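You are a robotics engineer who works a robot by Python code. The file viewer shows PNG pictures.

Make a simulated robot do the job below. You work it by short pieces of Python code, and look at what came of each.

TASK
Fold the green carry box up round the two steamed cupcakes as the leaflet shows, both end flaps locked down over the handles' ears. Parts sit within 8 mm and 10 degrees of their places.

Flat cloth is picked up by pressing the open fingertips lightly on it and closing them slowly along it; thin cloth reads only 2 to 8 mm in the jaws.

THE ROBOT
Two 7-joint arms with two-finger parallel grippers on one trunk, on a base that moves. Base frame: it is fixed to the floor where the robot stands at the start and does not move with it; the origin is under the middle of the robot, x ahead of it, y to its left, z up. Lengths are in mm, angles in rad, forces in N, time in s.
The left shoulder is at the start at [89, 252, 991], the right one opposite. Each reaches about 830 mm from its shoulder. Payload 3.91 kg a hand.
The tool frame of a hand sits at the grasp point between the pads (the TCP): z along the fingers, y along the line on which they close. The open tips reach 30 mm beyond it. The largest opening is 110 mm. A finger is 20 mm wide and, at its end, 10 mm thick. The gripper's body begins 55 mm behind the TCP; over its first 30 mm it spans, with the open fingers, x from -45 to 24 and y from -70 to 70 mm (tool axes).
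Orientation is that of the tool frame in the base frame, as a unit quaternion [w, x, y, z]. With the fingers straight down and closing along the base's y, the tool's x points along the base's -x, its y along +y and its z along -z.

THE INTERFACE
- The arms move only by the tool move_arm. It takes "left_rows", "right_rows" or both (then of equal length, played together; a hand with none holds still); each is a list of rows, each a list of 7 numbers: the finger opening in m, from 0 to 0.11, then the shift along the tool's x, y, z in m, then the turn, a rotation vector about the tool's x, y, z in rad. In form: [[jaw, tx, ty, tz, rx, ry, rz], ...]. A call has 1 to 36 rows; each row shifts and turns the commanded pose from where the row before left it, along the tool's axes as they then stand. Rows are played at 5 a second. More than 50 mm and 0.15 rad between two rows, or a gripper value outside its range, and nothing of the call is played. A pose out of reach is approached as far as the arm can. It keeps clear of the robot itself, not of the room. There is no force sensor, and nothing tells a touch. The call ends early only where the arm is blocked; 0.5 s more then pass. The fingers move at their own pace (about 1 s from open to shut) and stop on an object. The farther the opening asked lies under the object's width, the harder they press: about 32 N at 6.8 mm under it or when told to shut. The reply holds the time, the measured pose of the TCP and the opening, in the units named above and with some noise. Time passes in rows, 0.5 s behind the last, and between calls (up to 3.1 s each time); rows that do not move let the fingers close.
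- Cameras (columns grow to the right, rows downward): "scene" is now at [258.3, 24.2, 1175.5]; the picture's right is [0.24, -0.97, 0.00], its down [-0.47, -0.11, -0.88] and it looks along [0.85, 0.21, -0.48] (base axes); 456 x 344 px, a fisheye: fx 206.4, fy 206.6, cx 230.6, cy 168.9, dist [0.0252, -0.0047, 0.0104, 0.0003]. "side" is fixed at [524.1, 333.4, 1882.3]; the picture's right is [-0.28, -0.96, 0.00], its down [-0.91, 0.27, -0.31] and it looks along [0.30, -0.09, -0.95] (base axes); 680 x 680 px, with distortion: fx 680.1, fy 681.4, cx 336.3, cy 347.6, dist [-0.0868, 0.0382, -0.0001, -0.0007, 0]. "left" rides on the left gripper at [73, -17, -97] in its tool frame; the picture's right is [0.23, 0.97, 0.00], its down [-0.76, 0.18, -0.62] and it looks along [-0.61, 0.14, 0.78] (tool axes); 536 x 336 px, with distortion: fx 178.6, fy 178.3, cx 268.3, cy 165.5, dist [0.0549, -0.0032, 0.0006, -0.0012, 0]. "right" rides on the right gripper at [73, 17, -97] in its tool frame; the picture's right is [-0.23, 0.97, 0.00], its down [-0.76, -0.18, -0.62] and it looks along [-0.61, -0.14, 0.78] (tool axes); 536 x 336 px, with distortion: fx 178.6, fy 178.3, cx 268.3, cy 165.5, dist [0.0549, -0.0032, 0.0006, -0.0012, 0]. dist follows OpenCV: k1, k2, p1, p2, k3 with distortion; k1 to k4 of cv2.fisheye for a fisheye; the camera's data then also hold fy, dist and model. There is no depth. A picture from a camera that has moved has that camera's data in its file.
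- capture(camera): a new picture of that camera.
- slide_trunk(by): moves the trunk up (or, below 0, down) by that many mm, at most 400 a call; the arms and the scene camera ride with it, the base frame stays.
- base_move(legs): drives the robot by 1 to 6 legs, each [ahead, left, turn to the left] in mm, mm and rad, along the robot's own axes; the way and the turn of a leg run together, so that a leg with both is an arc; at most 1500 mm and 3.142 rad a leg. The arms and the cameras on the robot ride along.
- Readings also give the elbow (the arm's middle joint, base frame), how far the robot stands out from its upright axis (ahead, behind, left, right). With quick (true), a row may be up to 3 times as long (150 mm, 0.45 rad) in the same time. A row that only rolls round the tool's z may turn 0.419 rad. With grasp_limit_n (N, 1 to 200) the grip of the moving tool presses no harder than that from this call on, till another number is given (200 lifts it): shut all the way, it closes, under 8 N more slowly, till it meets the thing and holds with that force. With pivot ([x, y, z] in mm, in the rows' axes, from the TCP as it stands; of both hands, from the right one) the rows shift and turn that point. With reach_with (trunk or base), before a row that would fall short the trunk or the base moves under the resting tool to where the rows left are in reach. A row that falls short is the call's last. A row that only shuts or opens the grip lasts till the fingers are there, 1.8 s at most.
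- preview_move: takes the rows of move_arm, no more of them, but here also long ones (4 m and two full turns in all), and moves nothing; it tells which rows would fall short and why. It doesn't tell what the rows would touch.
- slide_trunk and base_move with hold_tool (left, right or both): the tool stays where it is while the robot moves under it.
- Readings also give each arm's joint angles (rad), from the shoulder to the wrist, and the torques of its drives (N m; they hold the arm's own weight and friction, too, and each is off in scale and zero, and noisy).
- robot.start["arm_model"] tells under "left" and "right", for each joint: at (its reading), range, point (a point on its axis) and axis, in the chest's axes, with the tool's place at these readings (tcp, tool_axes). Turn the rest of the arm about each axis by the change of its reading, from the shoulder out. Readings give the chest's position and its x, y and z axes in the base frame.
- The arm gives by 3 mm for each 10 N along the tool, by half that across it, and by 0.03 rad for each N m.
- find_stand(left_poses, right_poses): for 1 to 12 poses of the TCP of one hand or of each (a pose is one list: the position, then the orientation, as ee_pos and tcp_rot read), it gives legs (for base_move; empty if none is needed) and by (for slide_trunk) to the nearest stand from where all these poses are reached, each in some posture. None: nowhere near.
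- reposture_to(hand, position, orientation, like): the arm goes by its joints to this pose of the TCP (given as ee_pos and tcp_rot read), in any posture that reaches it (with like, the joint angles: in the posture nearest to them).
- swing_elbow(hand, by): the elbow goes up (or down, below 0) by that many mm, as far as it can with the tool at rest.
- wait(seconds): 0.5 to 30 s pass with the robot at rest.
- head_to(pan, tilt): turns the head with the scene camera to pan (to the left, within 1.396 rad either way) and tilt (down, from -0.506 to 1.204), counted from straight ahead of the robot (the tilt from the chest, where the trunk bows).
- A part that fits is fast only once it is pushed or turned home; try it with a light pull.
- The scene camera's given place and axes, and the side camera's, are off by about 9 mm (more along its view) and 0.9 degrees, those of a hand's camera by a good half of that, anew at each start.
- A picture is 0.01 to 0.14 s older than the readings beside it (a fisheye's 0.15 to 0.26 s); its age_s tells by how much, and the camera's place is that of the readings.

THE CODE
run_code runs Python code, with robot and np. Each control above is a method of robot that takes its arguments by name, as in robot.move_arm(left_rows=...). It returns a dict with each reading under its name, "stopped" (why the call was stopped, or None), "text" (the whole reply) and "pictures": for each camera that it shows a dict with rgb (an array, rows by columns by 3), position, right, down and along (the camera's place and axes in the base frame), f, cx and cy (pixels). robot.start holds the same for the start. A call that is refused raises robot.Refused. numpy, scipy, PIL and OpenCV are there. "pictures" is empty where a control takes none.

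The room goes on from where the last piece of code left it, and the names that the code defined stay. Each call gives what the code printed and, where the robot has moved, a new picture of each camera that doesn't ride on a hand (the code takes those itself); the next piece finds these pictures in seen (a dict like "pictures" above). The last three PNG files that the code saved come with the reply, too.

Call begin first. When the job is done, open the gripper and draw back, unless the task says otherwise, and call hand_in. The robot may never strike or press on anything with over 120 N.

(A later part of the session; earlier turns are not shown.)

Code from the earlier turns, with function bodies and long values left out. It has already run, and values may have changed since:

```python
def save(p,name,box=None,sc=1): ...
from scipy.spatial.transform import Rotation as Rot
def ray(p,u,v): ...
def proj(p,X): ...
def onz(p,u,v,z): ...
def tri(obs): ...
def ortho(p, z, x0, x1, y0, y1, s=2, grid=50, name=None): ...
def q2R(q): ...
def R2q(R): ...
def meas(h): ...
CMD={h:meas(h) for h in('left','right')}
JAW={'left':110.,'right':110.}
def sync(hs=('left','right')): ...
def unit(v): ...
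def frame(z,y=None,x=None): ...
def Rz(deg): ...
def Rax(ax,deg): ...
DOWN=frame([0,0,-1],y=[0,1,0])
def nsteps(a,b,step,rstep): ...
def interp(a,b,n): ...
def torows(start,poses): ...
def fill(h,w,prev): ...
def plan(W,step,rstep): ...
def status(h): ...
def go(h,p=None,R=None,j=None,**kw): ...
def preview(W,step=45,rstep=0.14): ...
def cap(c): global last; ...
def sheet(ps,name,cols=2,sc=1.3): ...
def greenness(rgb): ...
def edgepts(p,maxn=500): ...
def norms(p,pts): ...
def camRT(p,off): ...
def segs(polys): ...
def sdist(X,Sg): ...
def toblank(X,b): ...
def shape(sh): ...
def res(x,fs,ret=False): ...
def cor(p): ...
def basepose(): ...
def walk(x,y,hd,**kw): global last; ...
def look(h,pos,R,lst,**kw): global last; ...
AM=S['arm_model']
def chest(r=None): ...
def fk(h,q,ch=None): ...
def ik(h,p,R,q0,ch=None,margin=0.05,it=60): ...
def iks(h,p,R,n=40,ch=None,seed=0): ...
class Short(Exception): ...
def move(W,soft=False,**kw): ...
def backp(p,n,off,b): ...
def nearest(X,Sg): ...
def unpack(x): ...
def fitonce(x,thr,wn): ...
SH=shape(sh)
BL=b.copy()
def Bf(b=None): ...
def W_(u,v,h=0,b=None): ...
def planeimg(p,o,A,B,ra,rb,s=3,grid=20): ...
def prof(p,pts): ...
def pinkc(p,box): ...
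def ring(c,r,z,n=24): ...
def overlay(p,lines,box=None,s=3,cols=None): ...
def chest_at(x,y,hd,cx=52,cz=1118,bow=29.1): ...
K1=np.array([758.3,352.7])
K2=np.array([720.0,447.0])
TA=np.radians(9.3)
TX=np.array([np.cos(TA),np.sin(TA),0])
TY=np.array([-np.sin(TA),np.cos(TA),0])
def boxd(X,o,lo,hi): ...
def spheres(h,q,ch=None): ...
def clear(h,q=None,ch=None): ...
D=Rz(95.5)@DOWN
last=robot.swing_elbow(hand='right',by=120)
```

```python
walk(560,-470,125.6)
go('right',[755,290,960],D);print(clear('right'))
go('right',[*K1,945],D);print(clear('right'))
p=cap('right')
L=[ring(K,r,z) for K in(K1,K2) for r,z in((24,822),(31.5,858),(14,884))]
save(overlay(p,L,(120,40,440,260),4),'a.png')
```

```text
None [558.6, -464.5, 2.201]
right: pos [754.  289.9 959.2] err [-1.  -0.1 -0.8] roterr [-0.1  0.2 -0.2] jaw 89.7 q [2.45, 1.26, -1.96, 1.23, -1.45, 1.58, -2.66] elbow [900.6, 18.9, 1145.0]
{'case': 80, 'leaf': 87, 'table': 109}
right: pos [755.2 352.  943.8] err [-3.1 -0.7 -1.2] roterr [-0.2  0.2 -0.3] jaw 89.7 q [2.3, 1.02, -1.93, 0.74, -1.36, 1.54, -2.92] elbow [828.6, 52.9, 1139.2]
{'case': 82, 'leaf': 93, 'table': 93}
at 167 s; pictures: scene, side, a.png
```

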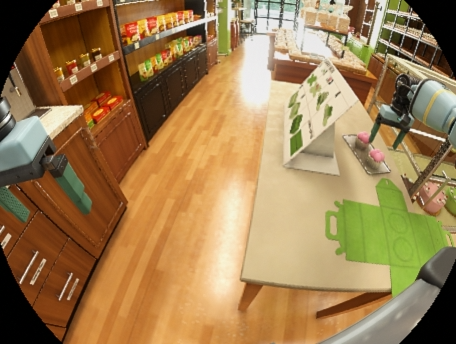

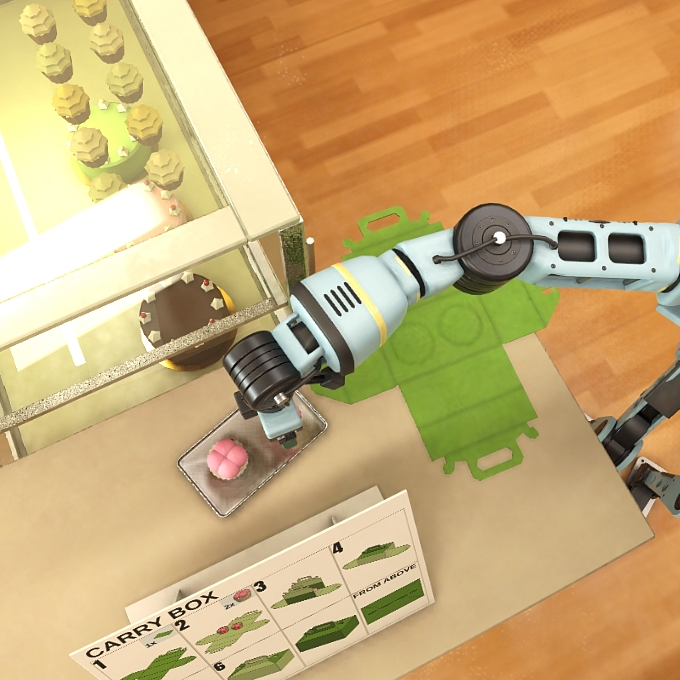

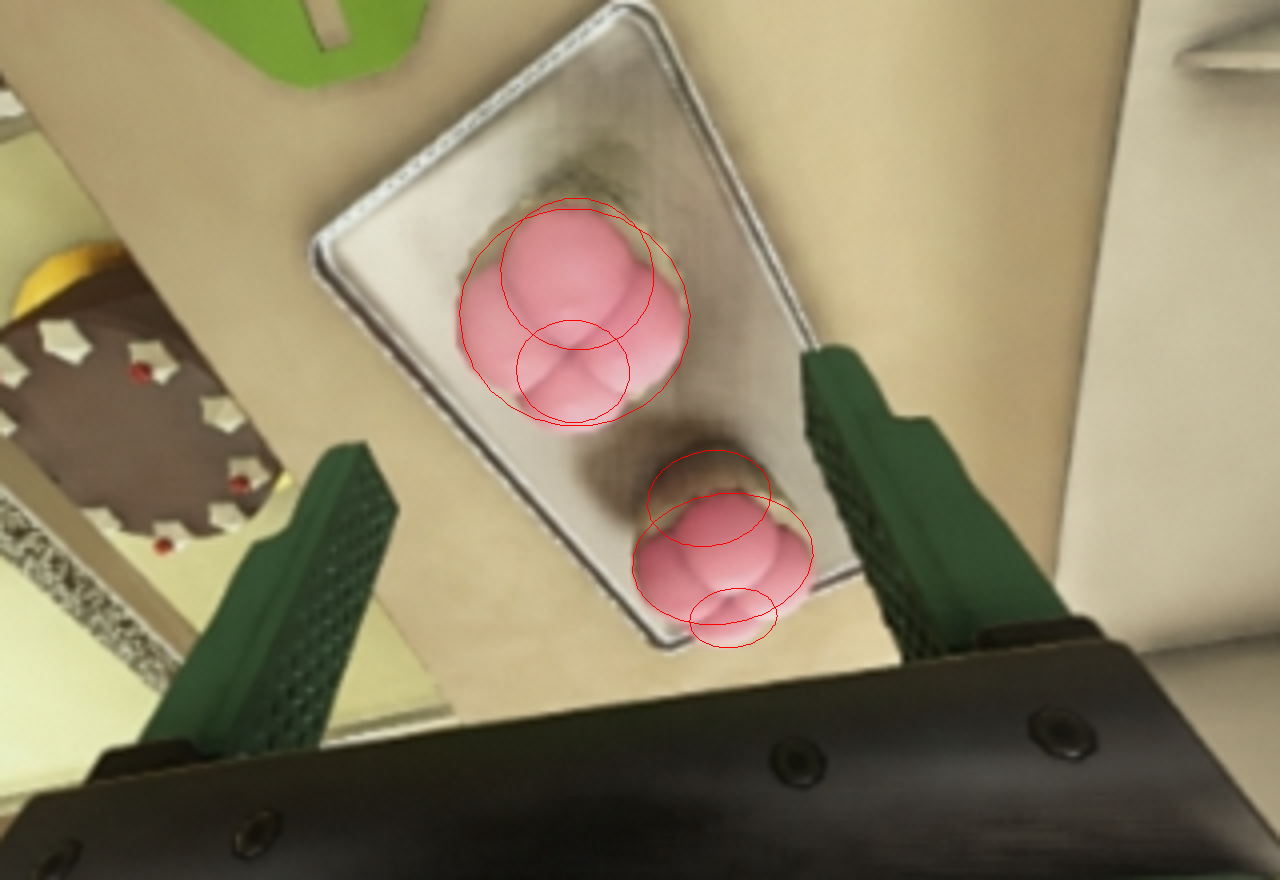

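```python
def fine(h,p=None,R=None,**kw):
    p=CMD[h][0] if p is None else p;R=CMD[h][1] if R is None else R
    sync([h]);return go(h,p,R,**kw)
def grip(h,j,lim=None):
    global last
    kw={} if lim is None else {'grasp_limit_n':lim}
    last=robot.move_arm(**{h+'_rows':[[j/1000,0,0,0,0,0,0]]},**kw);JAW[h]=j
    return last[h+'_opening']
def pause(t=0.5):
    global last
    last=robot.wait(seconds=t)
G=Rz(88)@DOWN
fine('right',[*K1,925],G)
go('right',[*K1,868],G,step=12);fine('right')
print(grip('right',0,4));pause(1);print(status('right'))
p=cap('right');save(overlay(p,L,(120,40,440,260),4),'a.png')
```

```text
right: pos [761.  352.9 925.2] err [2.7 0.2 0.2] roterr [ 0.3 -0.2  0.3] jaw 89.7 q [2.26, 1.04, -1.93, 0.76, -1.36, 1.49, -2.78] elbow [828.3, 54.2, 1131.6]
right: pos [760.1 355.1 868.8] err [1.8 2.4 0.8] roterr [ 0.3 -0.2  0.1] jaw 89.7 q [2.13, 1.02, -1.92, 0.72, -1.33, 1.39, -2.8] elbow [821.3, 54.3, 1105.3]
right: pos [759.6 350.8 869.6] err [ 1.3 -1.9  1.6] roterr [-0.2 -0.1  0.3] jaw 89.7 q [2.12, 1.02, -1.94, 0.73, -1.31, 1.37, -2.8] elbow [826.7, 54.4, 1107.8]
60.9
right: pos [759.6 350.9 869.8] err [ 1.3 -1.8  1.8] roterr [-0.2 -0.1  0.3] jaw 60.9 q [2.12, 1.02, -1.94, 0.73, -1.31, 1.37, -2.8] elbow [826.7, 54.4, 1107.8]
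at 173 s; pictures: scene, side, a.png
```

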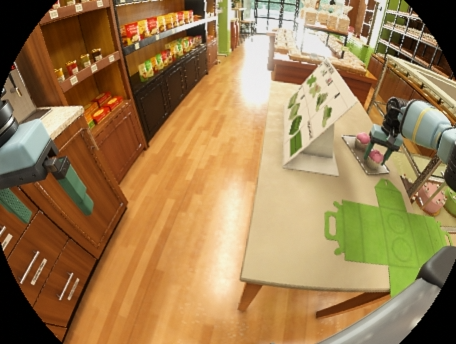

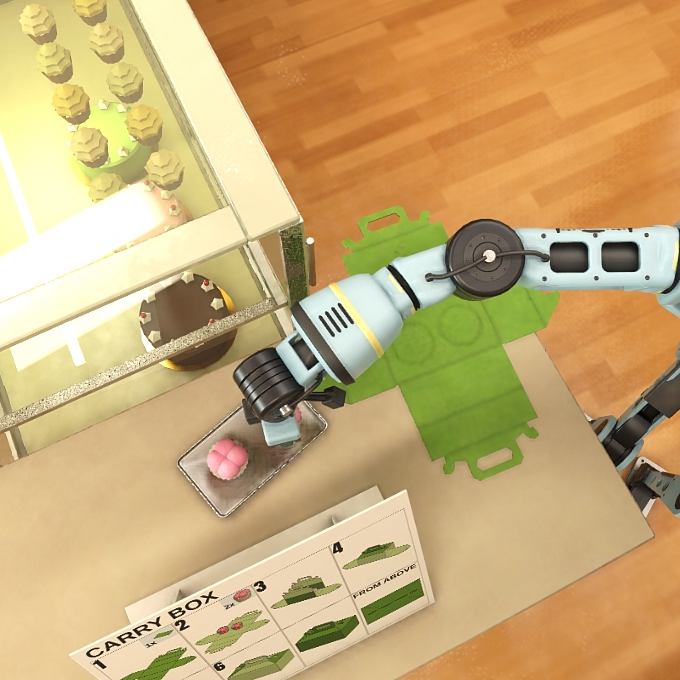

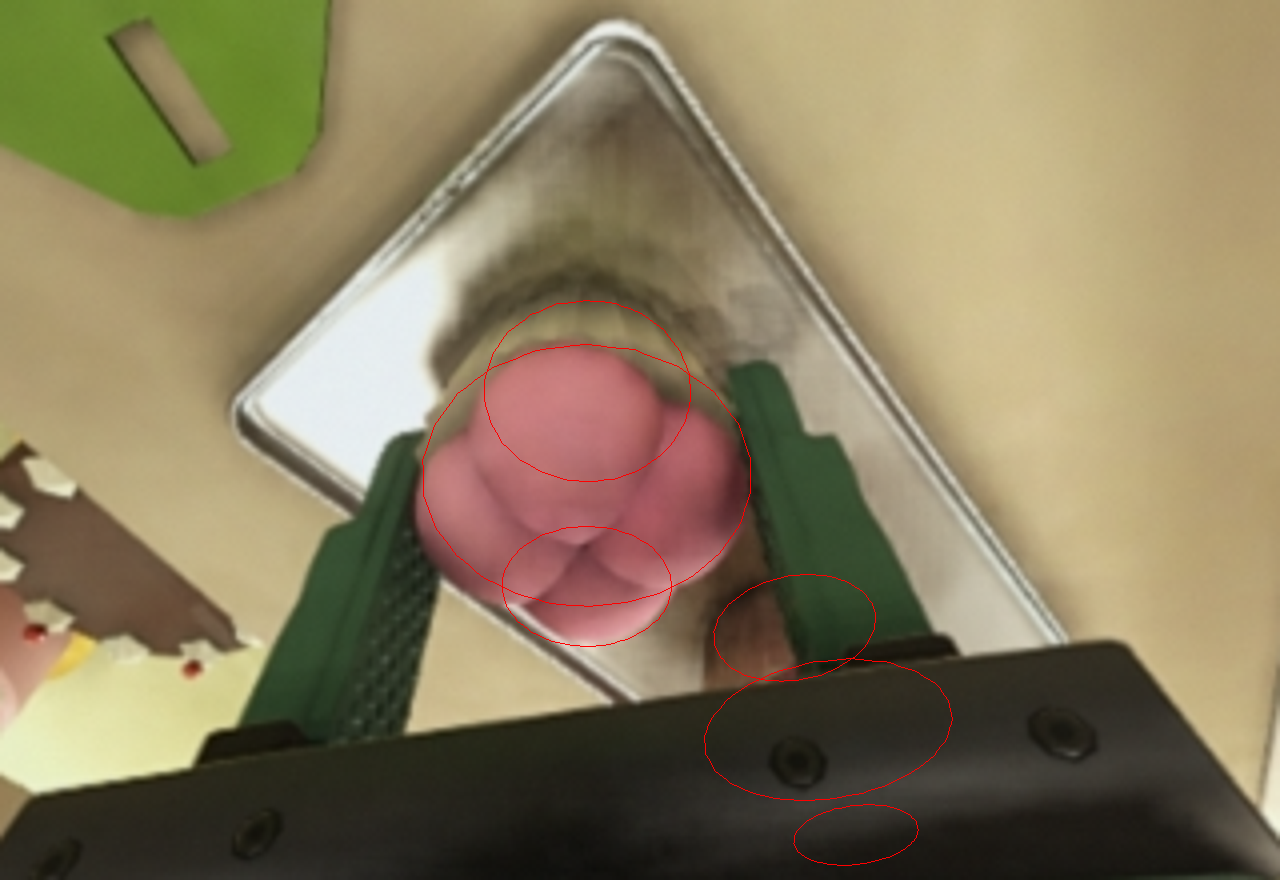

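```python
zg=meas('right')[0][2]
go('right',[*K1,930],G,step=12);print(clear('right'))
go('right',[750,220,930],G,step=20);print(clear('right'))
go('right',W_(44.5,0,70),D,step=20);print(clear('right'))
p=cap('right')
L=[ring(W_(u,0),35,821) for u in(44.5,-44.5)]+[ring(meas('right')[0],r,z+meas('right')[0][2]-zg) for r,z in((24,822),(31.5,858),(14,884))]
save(overlay(p,L,(120,20,440,260),4),'a.png')
```

```text
right: pos [759.1 351.7 930.9] err [ 0.8 -1.   0.9] roterr [-0.2 -0.1  0.3] jaw 60.9 q [2.25, 1.04, -1.92, 0.76, -1.36, 1.5, -2.78] elbow [830.0, 53.1, 1137.4]
{'case': 79, 'leaf': 93, 'table': 80}
right: pos [753.  219.6 929.7] err [ 3.  -0.4 -0.3] roterr [-0.3 -0.2  0.3] jaw 60.9 q [2.38, 1.46, -1.89, 1.63, -1.54, 1.56, -2.31] elbow [951.4, -16.1, 1124.1]
{'case': 105, 'leaf': 71, 'table': 80}
right: pos [828.3 108.7 891.9] err [-0.2 -1.1  0.9] roterr [-0.   0.2  0.4] jaw 60.9 q [2.37, 1.88, -1.87, 2.04, -1.66, 1.6, -2.44] elbow [1026.1, -129.0, 1078.6]
{'case': 104, 'leaf': 184, 'table': 41}
at 179 s; pictures: scene, side, a.png
```

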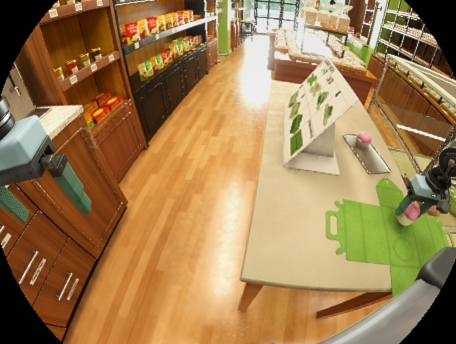

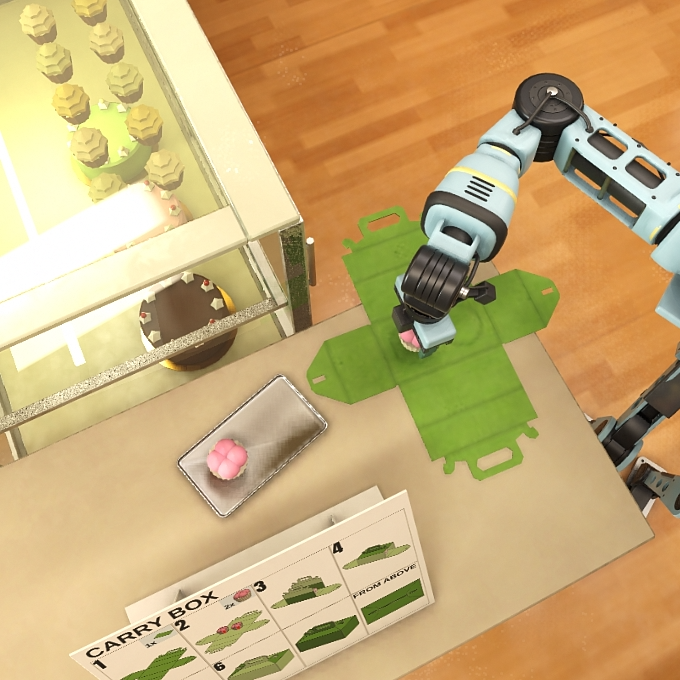

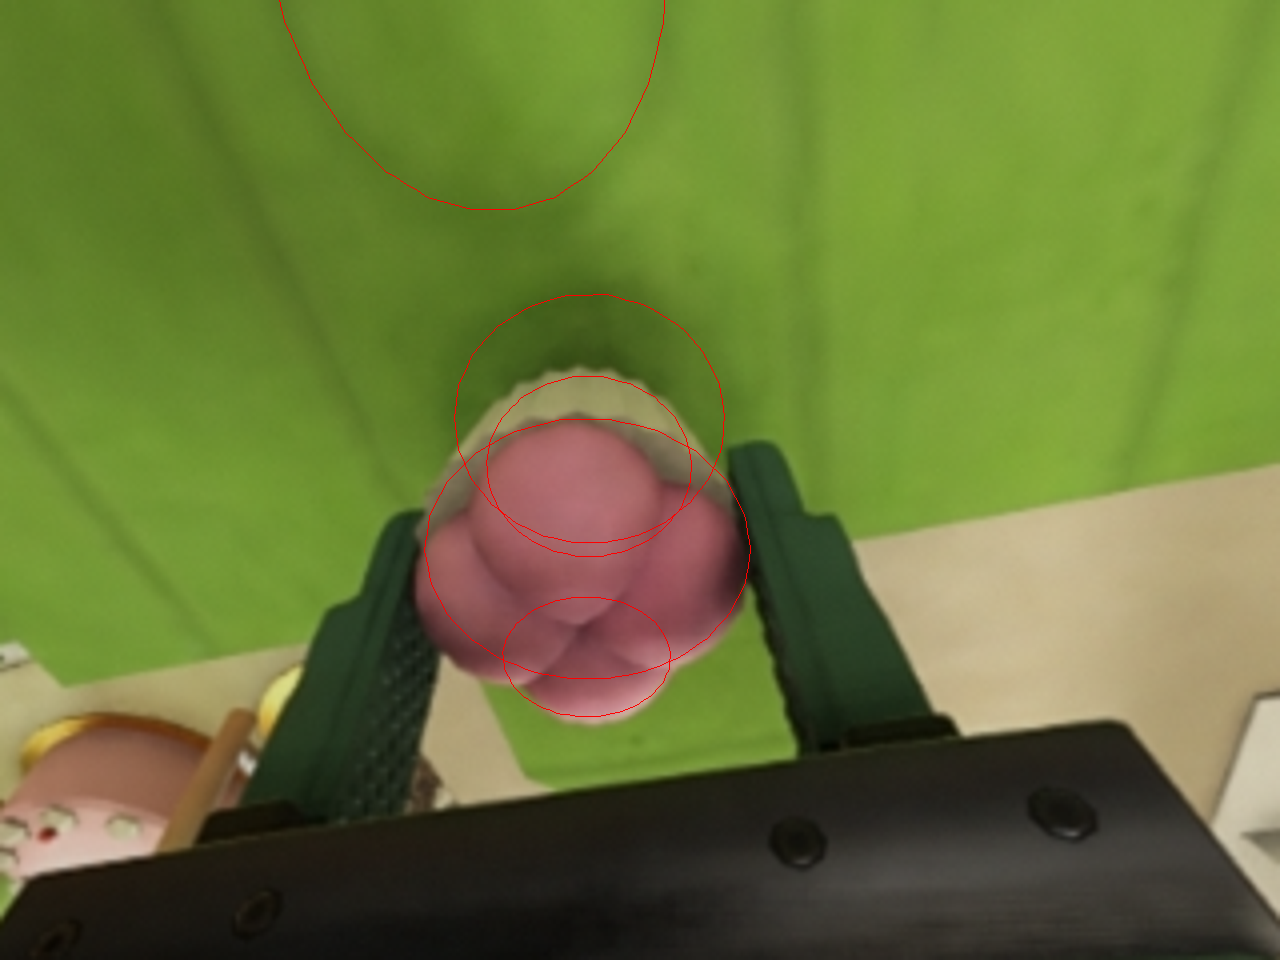

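```python
t=W_(44.5,0,0);t[2]=zg+3
go('right',t,D,step=6)
e=meas('right')[0]-t
t2=t-np.r_[e[:2]*0.7,0];t2[2]=zg-1.0-e[2]*0.7
go('right',t2,D,step=2)
print(grip('right',85));pause(.5)
go('right',W_(44.5,0,130),D,step=15)
go('right',[770,200,990],D,step=25);print(clear('right'))
sd=cap('side');print(pinkc(sd,(170,280,520,530)))
```

```text
right: pos [828.2 107.1 873.3] err [-0.3 -2.7  0.5] roterr [-0.1 -0.1 -0.2] jaw 60.9 q [2.34, 1.88, -1.9, 2.04, -1.68, 1.53, -2.44] elbow [1030.8, -128.5, 1076.9]
right: pos [829.4 109.9 868.2] err [ 0.8 -1.8 -0.2] roterr [ 0. -0. -0.] jaw 60.9 q [2.34, 1.88, -1.91, 2.02, -1.68, 1.52, -2.44] elbow [1025.0, -125.8, 1079.7]
84.7
right: pos [827.5 108.7 951.4] err [-1.  -1.1  0.4] roterr [ 0. -0. -0.] jaw 84.7 q [2.39, 1.86, -1.68, 2.03, -1.57, 1.77, -2.44] elbow [1023.4, -120.8, 1082.3]
right: pos [769.3 198.1 991.2] err [-0.7 -1.9  1.2] roterr [-0.   0.2 -0. ] jaw 84.7 q [2.34, 1.52, -1.61, 1.69, -1.53, 1.78, -2.44] elbow [963.3, -34.1, 1118.7]
{'case': 98, 'leaf': 110, 'table': 141}
[((np.float64(421.1400778210117), np.float64(341.92217898832683)), 257), ((np.float64(226.9640287769784), np.float64(457.7492291880781)), 973)]
at 185 s; pictures: scene, side
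```

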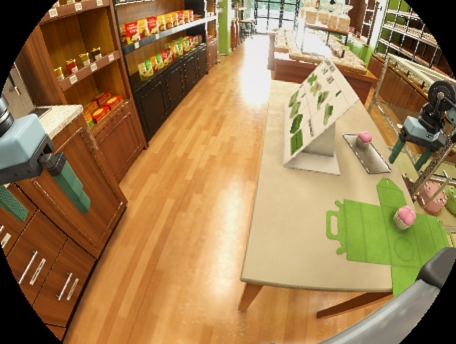

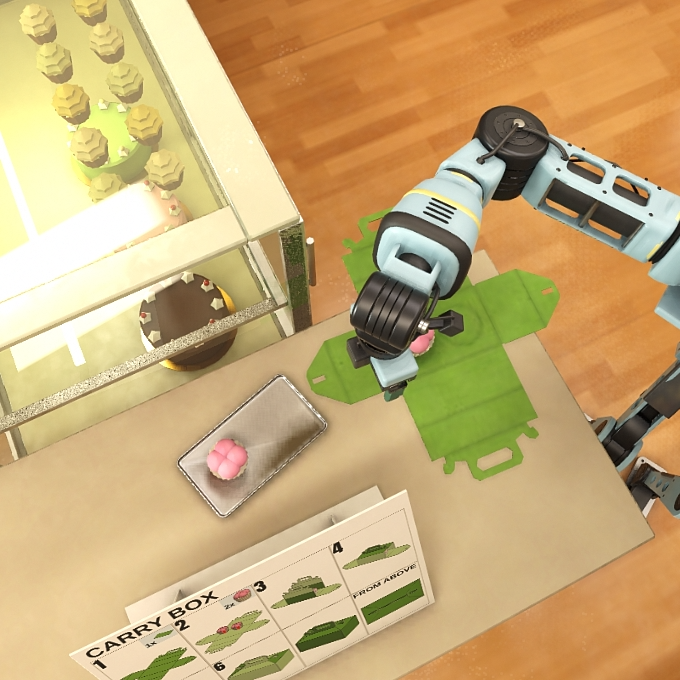

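```python
G2=Rz(88)@Rax([0,1,0],-15)@DOWN
go('right',[730,290,980],G2,90);print(clear('right'))
walk(563,-410,126);print(clear('right'))
go('right',[725,400,950],G2);print(clear('right'))
go('right',np.r_[K2,866]-G2[:,2]*62,G2);print(clear('right'))
p=cap('right')
L=[ring(K,r,z) for K in(K2,) for r,z in((24,822),(31.5,858),(14,884))]
save(overlay(p,L,(120,20,440,260),4),'a.png')
preview({'right':[(np.r_[K2,866],G2)]},step=10)
```

```text
right: pos [731.5 290.7 979.5] err [ 1.5  0.7 -0.5] roterr [-0.  -0.   0.1] jaw 89.8 q [2.25, 1.36, -1.65, 1.51, -1.73, 1.49, -2.33] elbow [925.3, 3.9, 1131.3]
{'case': 106, 'leaf': 76, 'table': 129}
None [561.5, -408.9, 2.202]
{'case': 64, 'leaf': 91, 'table': 131}
right: pos [725.  400.5 948.2] err [ 0.   0.5 -1.8] roterr [-0.1  0.  -0. ] jaw 89.8 q [2.16, 1.2, -1.65, 1.21, -1.7, 1.38, -2.46] elbow [882.7, 87.3, 1127.4]
{'case': 57, 'leaf': 75, 'table': 99}
right: pos [719.  431.4 927. ] err [-0.4  0.4  1.1] roterr [-0.2  0.1 -0. ] jaw 89.8 q [2.1, 1.08, -1.65, 0.99, -1.67, 1.32, -2.56] elbow [846.0, 102.7, 1119.0]
{'case': 66, 'leaf': 68, 'table': 78}
every row is in reach
at 190 s; pictures: scene, side, a.png
```

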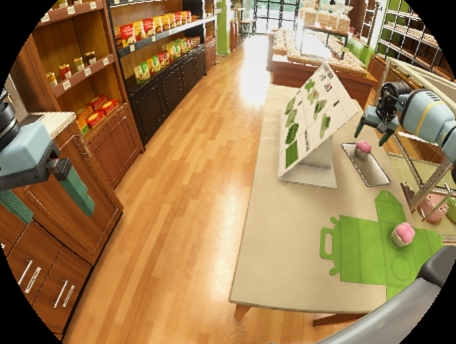

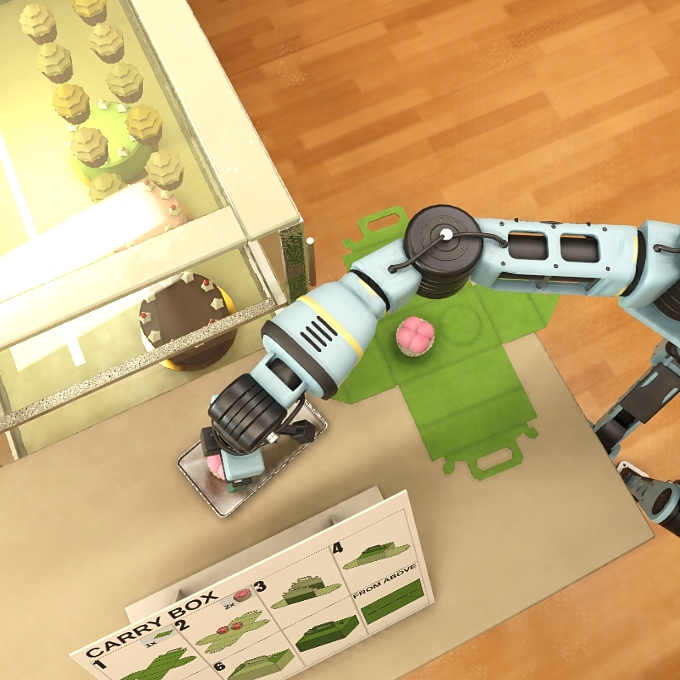

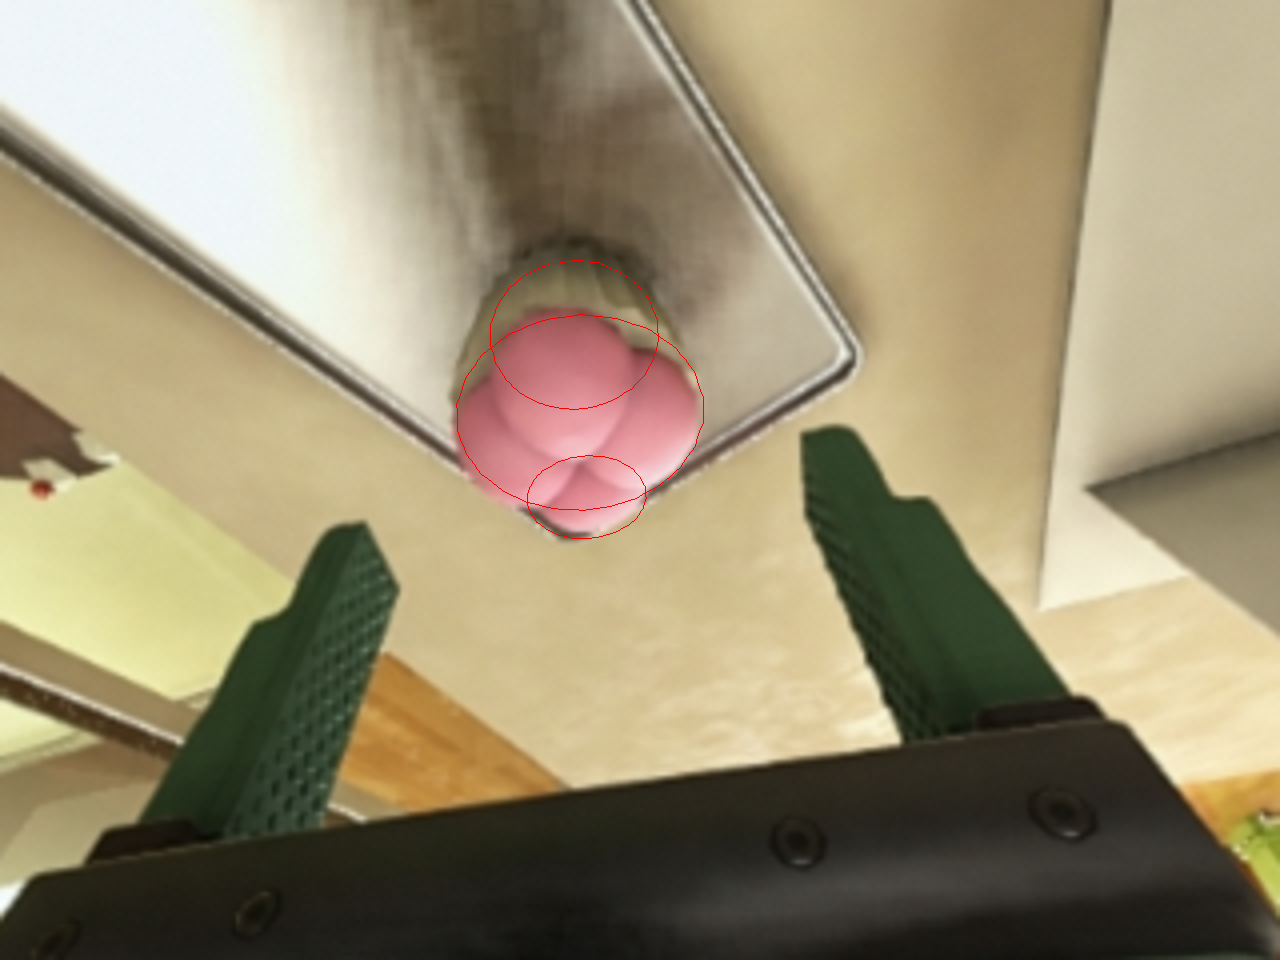

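```python
K2=np.array([720.8,446.2])
go('right',np.r_[K2+[0,-1],866],G2,step=12)
print(grip('right',0,4));pause(.7);g2=meas('right')[0];print(g2)
go('right',np.r_[K2,935],G2,step=12);print(clear('right'))
walk(575,-560,126)
print(status('right'),clear('right'))
p=cap('right')
dd=meas('right')[0]-g2
L=[ring(K2+dd[:2],r,z+dd[2]) for r,z in((24,822),(31.5,858),(14,884))]
save(overlay(p,L,(120,20,440,260),4),'a.png')
```

```text
right: pos [720.7 446.5 865.2] err [-0.1  1.3 -0.8] roterr [-0.1  0.  -0. ] jaw 89.8 q [1.97, 1.01, -1.64, 0.84, -1.64, 1.19, -2.62] elbow [823.9, 108.5, 1092.8]
61.1
[720.2 444.9 866.3]
right: pos [722.4 446.9 935. ] err [1.6 0.7 0. ] roterr [-0.1  0.  -0. ] jaw 61.1 q [2.1, 1.03, -1.61, 0.86, -1.67, 1.33, -2.64] elbow [827.4, 107.5, 1118.2]
{'case': 72, 'leaf': 75, 'table': 86}
None [579.1, -562.0, 2.198]
right: pos [734.5 296.3 934.7] err [0. 0. 0.] roterr [0. 0. 0.] jaw 61.1 q [2.1, 1.03, -1.61, 0.86, -1.67, 1.33, -2.63] elbow [843.5, -42.7, 1118.5] {'case': 117, 'leaf': 62, 'table': 84}
at 198 s; pictures: scene, side, a.png
```

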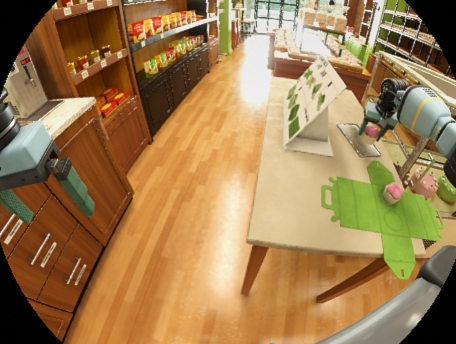

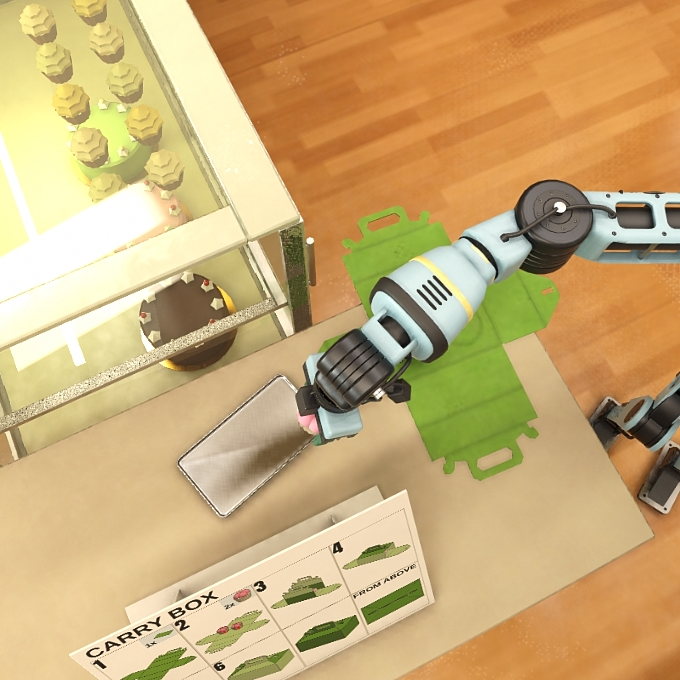

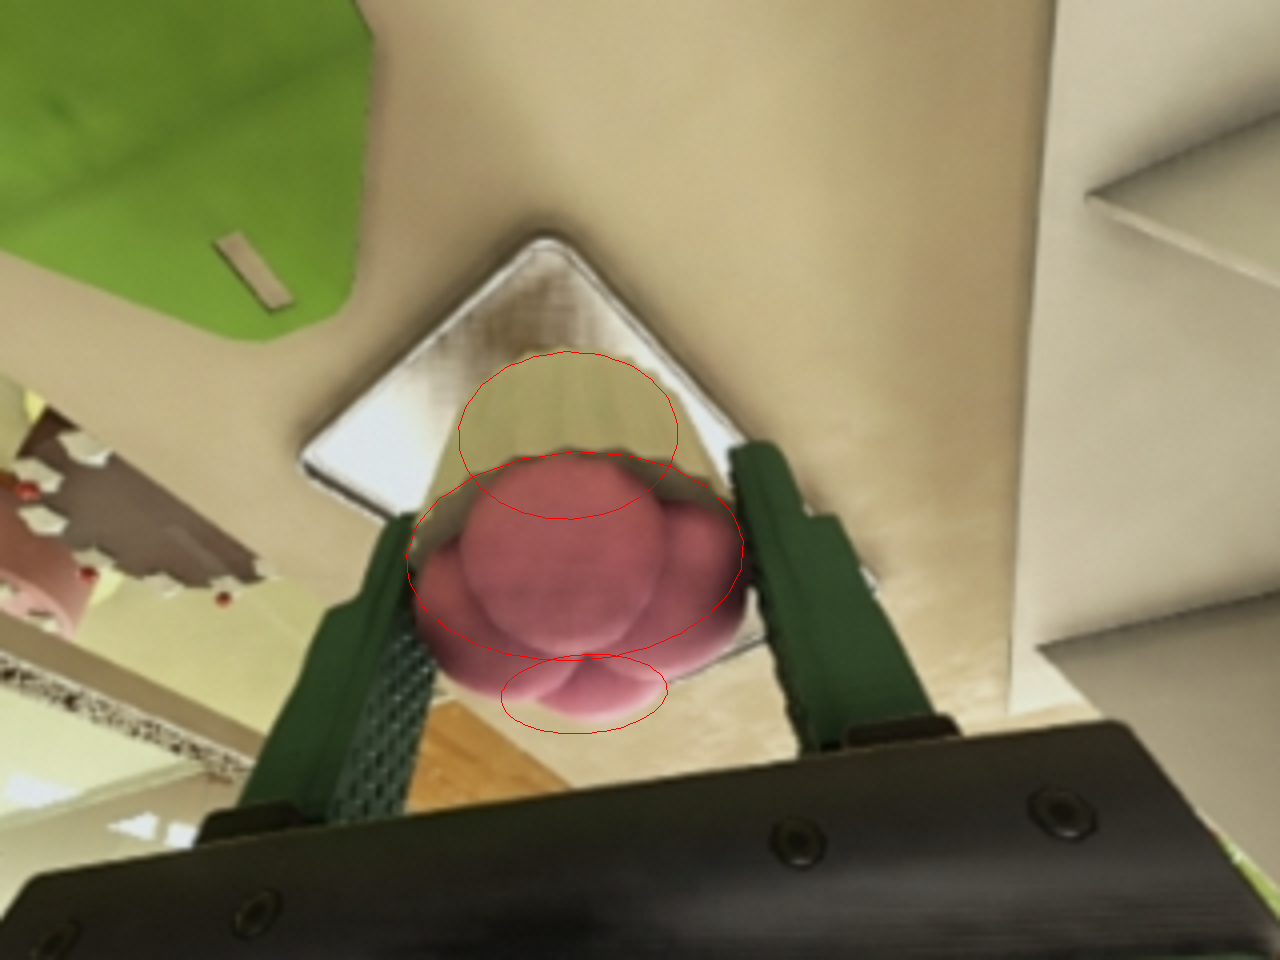

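```python
G3=Rz(95.5)@Rax([0,1,0],-15)@DOWN
go('right',[760,220,965],G3,step=20)
t=W_(-44.5-0.5,0,0);t[2]=965
go('right',t,G3,step=20)
t[2]=g2[2]+4
go('right',t,G3,step=12)
e=meas('right')[0]-t
t2=t-np.r_[e[:2]*0.7,0];t2[2]=g2[2]-1.0-e[2]*0.7
go('right',t2,G3,step=2)
print(meas('right')[0],W_(-45,0,0))
print(grip('right',85));pause(.5)
go('right',t2+[0,0,110],G3,step=15)
go('right',[900,-120,1050],D,step=25);print(clear('right'))
sd=cap('side');SD=cor(sd)
for c,n in pinkc(sd,(330,280,520,400)): print(n,toblank(onz(SD,*c,868)[None],BL))
L=[ring(W_(u,0),r,z) for u in(44.5,-44.5) for r,z in((31.5,858),)]
save(overlay(sd,L,(360,270,520,400),6),'a.png')
```

```text
right: pos [760.1 219.7 967.1] err [ 0.1 -0.3  2.1] roterr [-0.2 -0.1 -0. ] jaw 61.1 q [2.16, 1.33, -1.58, 1.37, -1.7, 1.43, -2.56] elbow [932.1, -87.1, 1126.6]
right: pos [835.1  19.8 964. ] err [-1.9 -0.9 -1. ] roterr [-0.2 -0.1 -0. ] jaw 61.1 q [2.16, 1.95, -1.51, 2.19, -1.7, 1.51, -2.37] elbow [1054.1, -246.9, 1105.2]
right: pos [836.1  19.3 870.6] err [-0.9 -1.4  0.3] roterr [-0.3  0.  -0. ] jaw 61.1 q [2.08, 1.94, -1.76, 2.18, -1.87, 1.23, -2.31] elbow [1052.1, -244.1, 1106.9]
right: pos [837.1  19.8 863.3] err [-0.5 -1.9 -1.8] roterr [-0.3  0.  -0. ] jaw 61.1 q [2.07, 1.94, -1.78, 2.17, -1.88, 1.21, -2.31] elbow [1050.8, -242.7, 1105.6]
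[837.1  19.8 863.3] [837.   20.7 821. ]
85.1
right: pos [838.1  20.2 974.3] err [ 0.5 -1.5 -0.8] roterr [-0.3  0.  -0. ] jaw 85.1 q [2.14, 1.94, -1.44, 2.18, -1.66, 1.55, -2.38] elbow [1054.2, -246.5, 1101.3]
right: pos [ 899.4 -122.7 1048.4] err [-0.6 -2.7 -1.6] roterr [-0.2 -0.3 -0.1] jaw 85.1 q [1.95, 2.3, -1.04, 2.32, -1.2, 1.82, -2.53] elbow [1071.4, -366.4, 1153.5]
{'case': 306, 'leaf': 411, 'table': 203}
798 [[-43.5  -2.8]]
836 [[45.3 -1.1]]
at 211 s; pictures: scene, side, a.png
```

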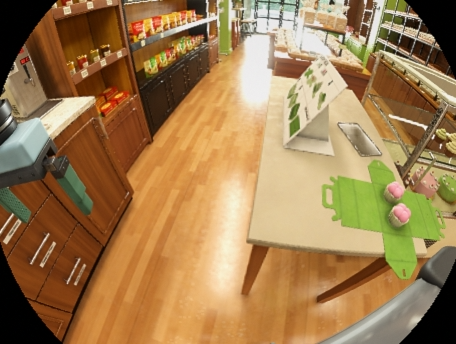

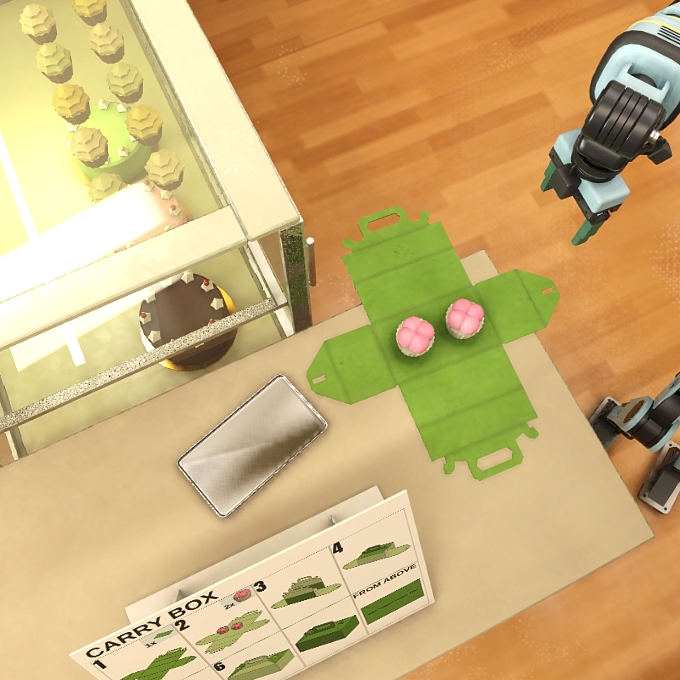

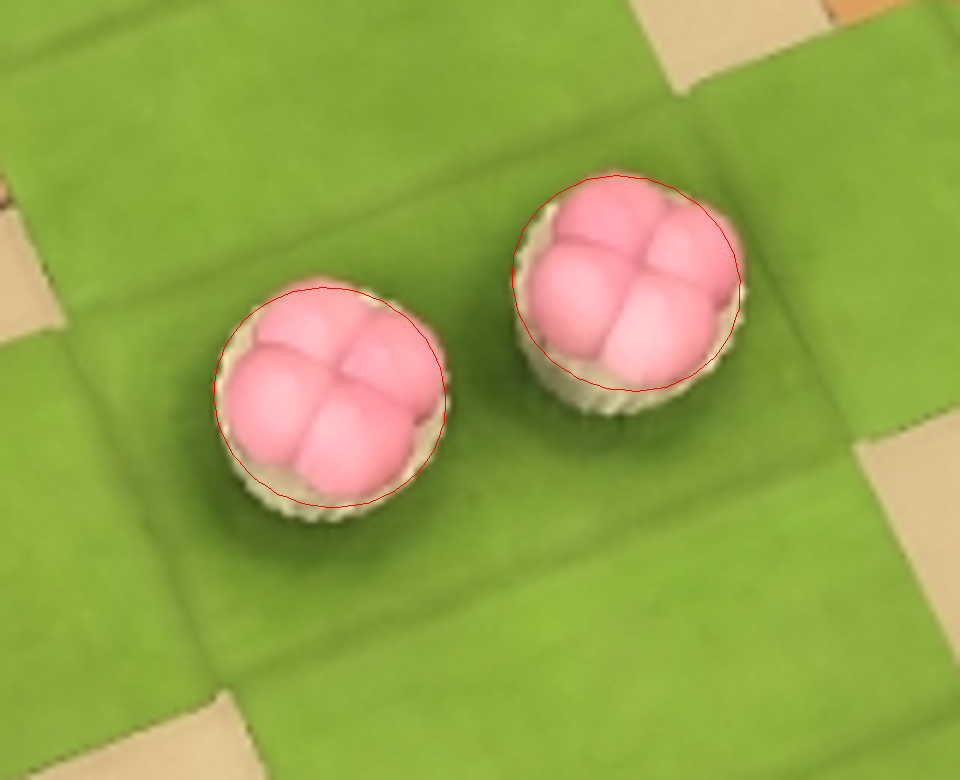

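```python
o,U,V=Bf();Z=np.array([0,0,1.])
last=robot.base_move(legs=[[0,0,float(np.radians(95.5)-basepose()[2])]]);sync()
walk(880,-435,95.5)
last=robot.head_to(pan=0,tilt=0.85);print(status('left'));print(status('right'))
HW,WL,LD,HD=56.3,80.3,54.7,56.4
def chain(a,b_,c):
    # side profile (outward coordinate, height) of creases; a wall, b lid, c handle (deg, + = valley)
    p0=np.array([HW,-0.7]);t1=np.radians(a);t2=t1+np.radians(b_);t3=t2+np.radians(c)
    e=lambda t:np.array([np.cos(t),np.sin(t)])
    p1=p0+WL*e(t1);p2=p1+LD*e(t2);return p0,p1,p2,p2+HD*e(t3),e(t3)
def hpose(sg,a,b_,c,dep=42,u=0,b=None):
    o,U,V=Bf(b);p0,p1,p2,p3,e=chain(a,b_,c);t=p2+dep*e
    return o+u*U+sg*t[0]*V+t[1]*Z,frame(-(sg*e[0]*V+e[1]*Z),x=-U)
path=[(0,0,0),(30,0,0),(60,0,0),(90,0,0),(105,0,0),(95,45,-45),(92,95,-100)]
q=np.array(last['right_joint angles']);q=np.array([2.3,1.0,-1.7,1.6,-1.4,1.5,-2.2])
for k in path[::-1]:
    p,R=hpose(1,*k);q,e,er=ik('right',p,R,q);f=fk('right',q);print(k,p,round(e),np.round(q,2).tolist(),f[2][3],clear('right',q))
```

```text
None [881.8, -427.6, 1.665]
left: pos [ 654.3  -56.1 1101.5] err [1.1 1.8 1.7] roterr [0. 0. 0.] jaw 110.1 q [2.45, 0.81, -1.41, 2.09, -1.12, 1.81, -1.81] elbow [383.2, -172.9, 1207.6]
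right: pos [1383.9 -213.6 1048.5] err [ 2.4  0.5 -0.2] roterr [0. 0. 0.] jaw 85.1 q [1.95, 2.3, -1.04, 2.32, -1.2, 1.82, -2.52] elbow [1409.3, -511.5, 1152.8]
(92, 95, -100) [834.1  65.6 935.8] 0 [2.22, 0.23, -1.71, 1.59, -1.42, 1.42, -1.81] [1143.    -5.1 1153. ] {'case': 131, 'leaf': 227, 'table': 83}
(95, 45, -45) [836.4  65.9 977.3] 0 [2.31, 0.16, -1.7, 1.51, -1.35, 1.58, -1.81] [1119.   -10.3 1183.6] {'case': 139, 'leaf': 223, 'table': 122}
(105, 0, 0) [843.1  66.5 991.3] 0 [2.36, 0.08, -1.75, 1.43, -1.33, 1.72, -1.83] [1091.9  -15.9 1198.9] {'case': 145, 'leaf': 218, 'table': 128}
(90, 0, 0) [888.7  70.8 997.3] 0 [2.33, 0.36, -1.67, 1.66, -1.33, 1.54, -1.86] [1185.   -16.6 1188.4] {'case': 111, 'leaf': 269, 'table': 147}
(60, 0, 0) [976.8  79.3 973.6] 0 [2.11, 0.85, -1.53, 1.87, -1.24, 1.19, -2.17] [1333.5  -73.8 1119.3] {'case': 104, 'leaf': 343, 'table': 124}
(30, 0, 0) [1041.3   85.4  908.8] 0 [1.69, 1.09, -1.38, 1.75, -0.76, 0.95, -2.9] [1391.  -141.6 1047.2] {'case': 123, 'leaf': 402, 'table': 109}
(0, 0, 0) [1064.9   87.7  820.3] 8 [0.86, 0.12, 0.38, 1.36, -1.54, 1.96, -2.95] [1162.6 -193.2  810. ] {'case': 144, 'leaf': 441, 'table': 98}
at 217 s; pictures: scene, side
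```

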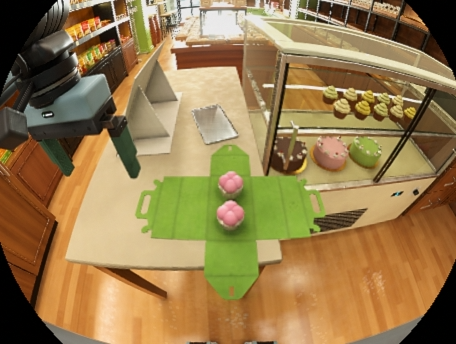

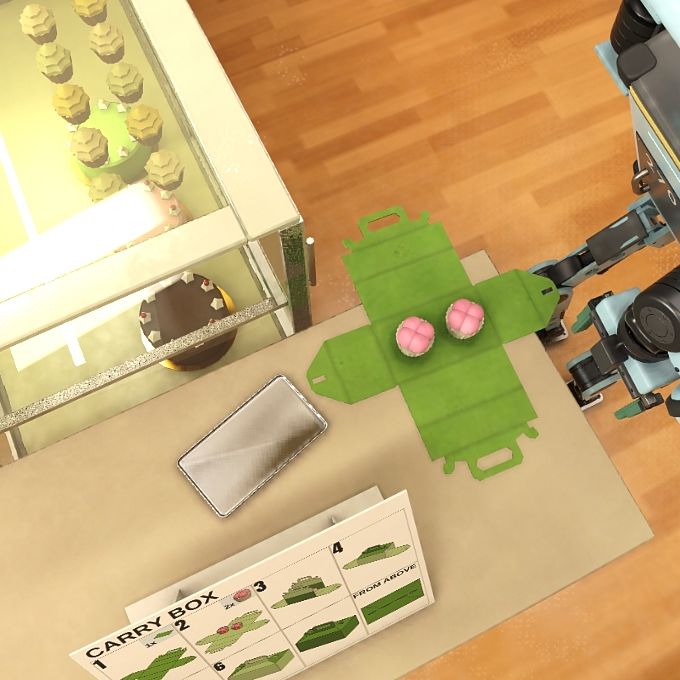

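```python
def ik2(h,p,R,q0,ch=None,it=40,kn=0.15):
    rg=np.array(AM[h]['range']);lo,hi=rg[:,0],rg[:,1];q=np.array(q0,float);mid=(lo+hi)/2;hw=(hi-lo)/2
    for k in range(it):
        t,Q,pts,ax=fk(h,q,ch)
        e=np.r_[(p-t)/300,Rot.from_matrix(R@Q.T).as_rotvec()]
        J=np.vstack([np.cross(ax,t-pts).T/300,ax.T]);Jp=J.T@np.linalg.inv(J@J.T+0.001*np.eye(6))
        n=np.linalg.svd(J)[2][-1]
        gq=np.maximum(0,0.45-(q-lo))-np.maximum(0,0.45-(hi-q))
        dq=Jp@e+(n*(n@gq)*kn if k<it-6 else 0)
        dq*=min(1,0.3/(np.abs(dq).max()+1e-9));q=np.clip(q+dq,lo,hi)
        if np.abs(dq).max()<2e-3: break
    return q,float(np.linalg.norm(e[:3])*300+np.linalg.norm(e[3:])*200),float(np.minimum(q-lo,hi-q).min())
def pathik(h,poses,q0,ch=None,show=False):
    q=np.array(q0,float);mm=9;ee=0;dm=0;Q=[]
    for i,(p,R) in enumerate(poses):
        q2,e,m=ik2(h,np.array(p,float),R,q,ch,it=80 if i==0 else 25)
        if i: dm=max(dm,np.abs(q2-q).max())
        q=q2;mm=min(mm,m);ee=max(ee,e);Q.append(q)
        if show: print(np.array(p),round(e),np.round(q,2).tolist(),fk(h,q,ch)[2][3],clear(h,q,ch))
    return round(mm,2),round(ee,1),round(dm,2),Q
def hpose(sg,a,b_,c,dep=42,u=0,b=None,sl=0,flip=False):
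    o,U,V=Bf(b);p0,p1,p2,p3,e=chain(a,b_,c);t=p2+dep*e
    E_=sg*e[0]*V+e[1]*Z;s=np.radians(sl);z=-E_*np.cos(s)+U*np.sin(s)
    return o+u*U+sg*t[0]*V+t[1]*Z,frame(z,x=(U if flip else -U))
path=[(92,95,-100),(95,45,-45),(105,0,0)]+[(a,0,0) for a in range(90,-1,-10)]
for flip in (False,True):
  for sl in (0,20,35,50):
    q0=[2.3,.3,-1.7,1.6,-1.4,1.5,1.3 if flip else -1.8]
    r_=pathik('right',[hpose(1,*k,sl=sl,flip=flip) for k in path],q0);print(flip,sl,r_[:3],np.round(r_[3][-1],2).tolist(),fk('right',r_[3][-1])[2][3])
```

```text
False 0 (0.0, 10.3, np.float64(0.52)) [0.82, 0.35, 0.06, 1.32, -1.25, 1.72, -3.0] [1229.6 -201.9  821.7]
False 20 (0.0, 1.0, np.float64(0.64)) [0.59, 0.4, 0.06, 1.6, -1.22, 1.27, -3.0] [1251.6 -268.4  807.5]
False 35 (0.23, 0.3, np.float64(0.28)) [1.5, 1.14, -1.77, 1.77, -2.27, -0.65, -1.38] [1402.5 -173.9 1013.9]
False 50 (0.0, 1.8, np.float64(0.7)) [0.59, 0.99, -0.68, 1.92, -2.41, -0.25, -1.49] [1389.8 -270.4  914.8]
True 0 (0.36, 0.3, np.float64(0.29)) [1.32, 0.93, -1.3, 1.32, -0.17, 1.21, -0.48] [1359.6 -147.   962.9]
True 20 (0.39, 1.0, np.float64(0.49)) [1.06, 1.05, -1.09, 1.6, -0.05, 0.78, -0.6] [1389.5 -199.4  955.5]
True 35 (0.22, 0.3, np.float64(0.28)) [1.5, 1.14, -1.77, 1.77, -2.27, -0.65, 1.76] [1402.5 -174.  1013.7]
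True 50 (0.0, 1.8, np.float64(0.7)) [0.59, 0.99, -0.68, 1.92, -2.41, -0.25, 1.65] [1389.8 -270.4  914.7]
at 217 s; pictures: none, as the robot has not moved
```

```python
go('right',[1150,-30,1050],D,40,step=40)
go('right',[1130,20,1030],Rz(-90)@D,step=40,rstep=.14)
go('right',[1110,60,1010],Rz(-180)@D,step=40,rstep=.14)
wp=[hpose(1,a,0,0,dep=135,flip=True) for a in (45,30,15,0)]
preview({'right':wp})
```

```text
right: pos [1151.4  -29.2 1050.7] err [1.4 0.8 0.7] roterr [-0.  -0.   0.1] jaw 53.3 q [1.91, 1.13, -0.91, 2.24, -1.29, 2.01, -2.0] elbow [1402.3, -145.2, 1102.2]
right: pos [1131.7   19.8 1030.8] err [ 1.7 -0.2  0.8] roterr [ 0.1 -0.1 -0. ] jaw 41.0 q [2.11, 1.07, -1.25, 2.09, -1.37, 1.87, -0.52] elbow [1387.6, -129.0, 1128.6]
right: pos [1111.9   59.9 1010.9] err [ 1.9 -0.1  0.9] roterr [0.2 0.  0.1] jaw 40.9 q [2.1, 0.97, -1.36, 1.96, -1.46, 1.79, 1.0] elbow [1365.2, -102.2, 1131.3]
every row is in reach
at 226 s; pictures: scene, side
```

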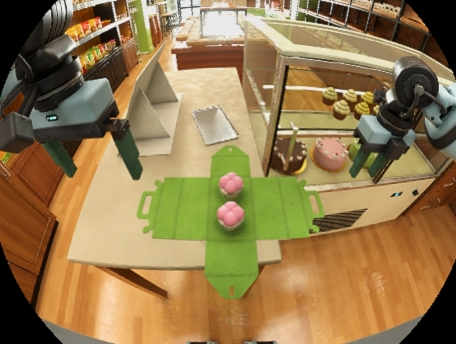

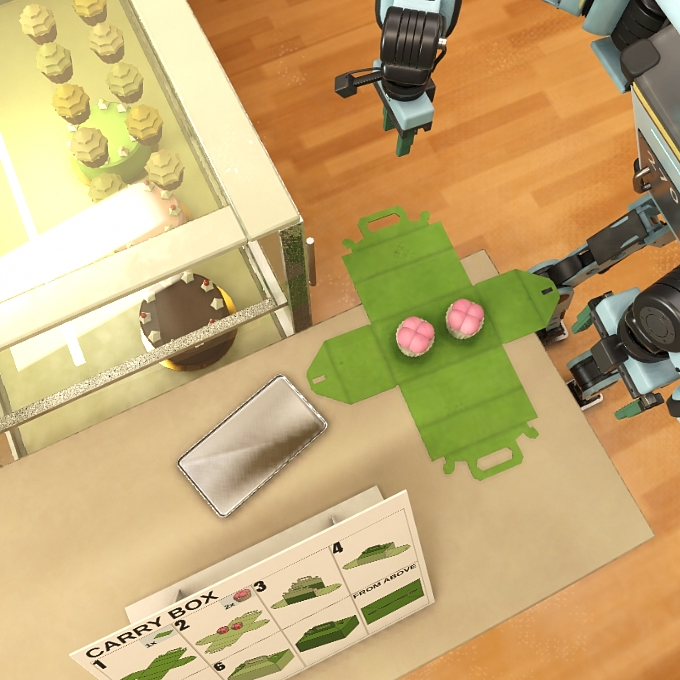

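```python
move({'right':wp});print(clear('right'))
ST=dict(R=[0,0,0],L=[0,0,0],N=[0,0],F=[0,0])   # R:+v side, L:-v side, N: -u end, F: +u end
def boxlines(st=None,b=None):
    st=st or ST;o,U,V=Bf(b);out={}
    out['floor']=[[o+u*U+v*V for u,v in((95,56.3),(95,-56.3),(-95,-56.3),(-95,56.3),(95,56.3))]]
    for key,sg in(('R',1),('L',-1)):
        p0,p1,p2,p3,e=chain(*st[key]);P3=lambda u,pt:o+u*U+sg*pt[0]*V+(pt[1]+.4)*Z
        out[key+'0']=[[P3(-94.4,p0),P3(-94.4,p1),P3(94.4,p1),P3(94.4,p0)]]
        out[key+'1']=[[P3(-94.4,p1),P3(-94.4,p2),P3(94.4,p2),P3(94.4,p1)]]
        hh=SH[0][:12];hh=np.vstack([hh[::-1]*[-1,1],hh]);ho=np.vstack([SH[1],SH[1][::-1]*[-1,1]])
        out[key+'2']=[[P3(u,p2+(v-191.3)*e) for u,v in k] for k in(hh,ho)]
    for key,sg in(('F',1),('N',-1)):
        t1=np.radians(st[key][0]);t2=t1+np.radians(st[key][1]);p0=np.array([96.3,-.3]);p1=p0+83*np.array([np.cos(t1),np.sin(t1)]);e=np.array([np.cos(t2),np.sin(t2)])
        P3=lambda v,pt:o+v*V+sg*pt[0]*U+pt[1]*Z
        out[key+'0']=[[P3(-57.5,p0),P3(-57.5,p1),P3(57.5,p1),P3(57.5,p0)]]
        out[key+'1']=[[P3(v,p1+r*e) for v,r in k] for k in([(-57.5,0),(-20,44.5),(-11,50),(11,50),(20,44.5),(57.5,0)],[(-4.7,21.7),(-4.7,44.2),(4.7,44.2),(4.7,21.7),(-4.7,21.7)])]
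    return out
def BLs(st=None,b=None): return [l for k in boxlines(st,b).values() for l in k]
p=cap('right');save(overlay(p,BLs(),(100,20,440,260),4),'a.png')
```

```text
right: pos [1159.4   96.4  820.4] err [ 1.9 -0.1  0.1] roterr [ 0.3  0.  -0.1] jaw 40.9 q [1.19, 0.94, -1.03, 1.08, -0.3, 1.51, -0.42] elbow [1365.3, -163.0, 955.7]
{'case': 108, 'leaf': 528, 'table': 193}
at 230 s; pictures: scene, side, a.png
```

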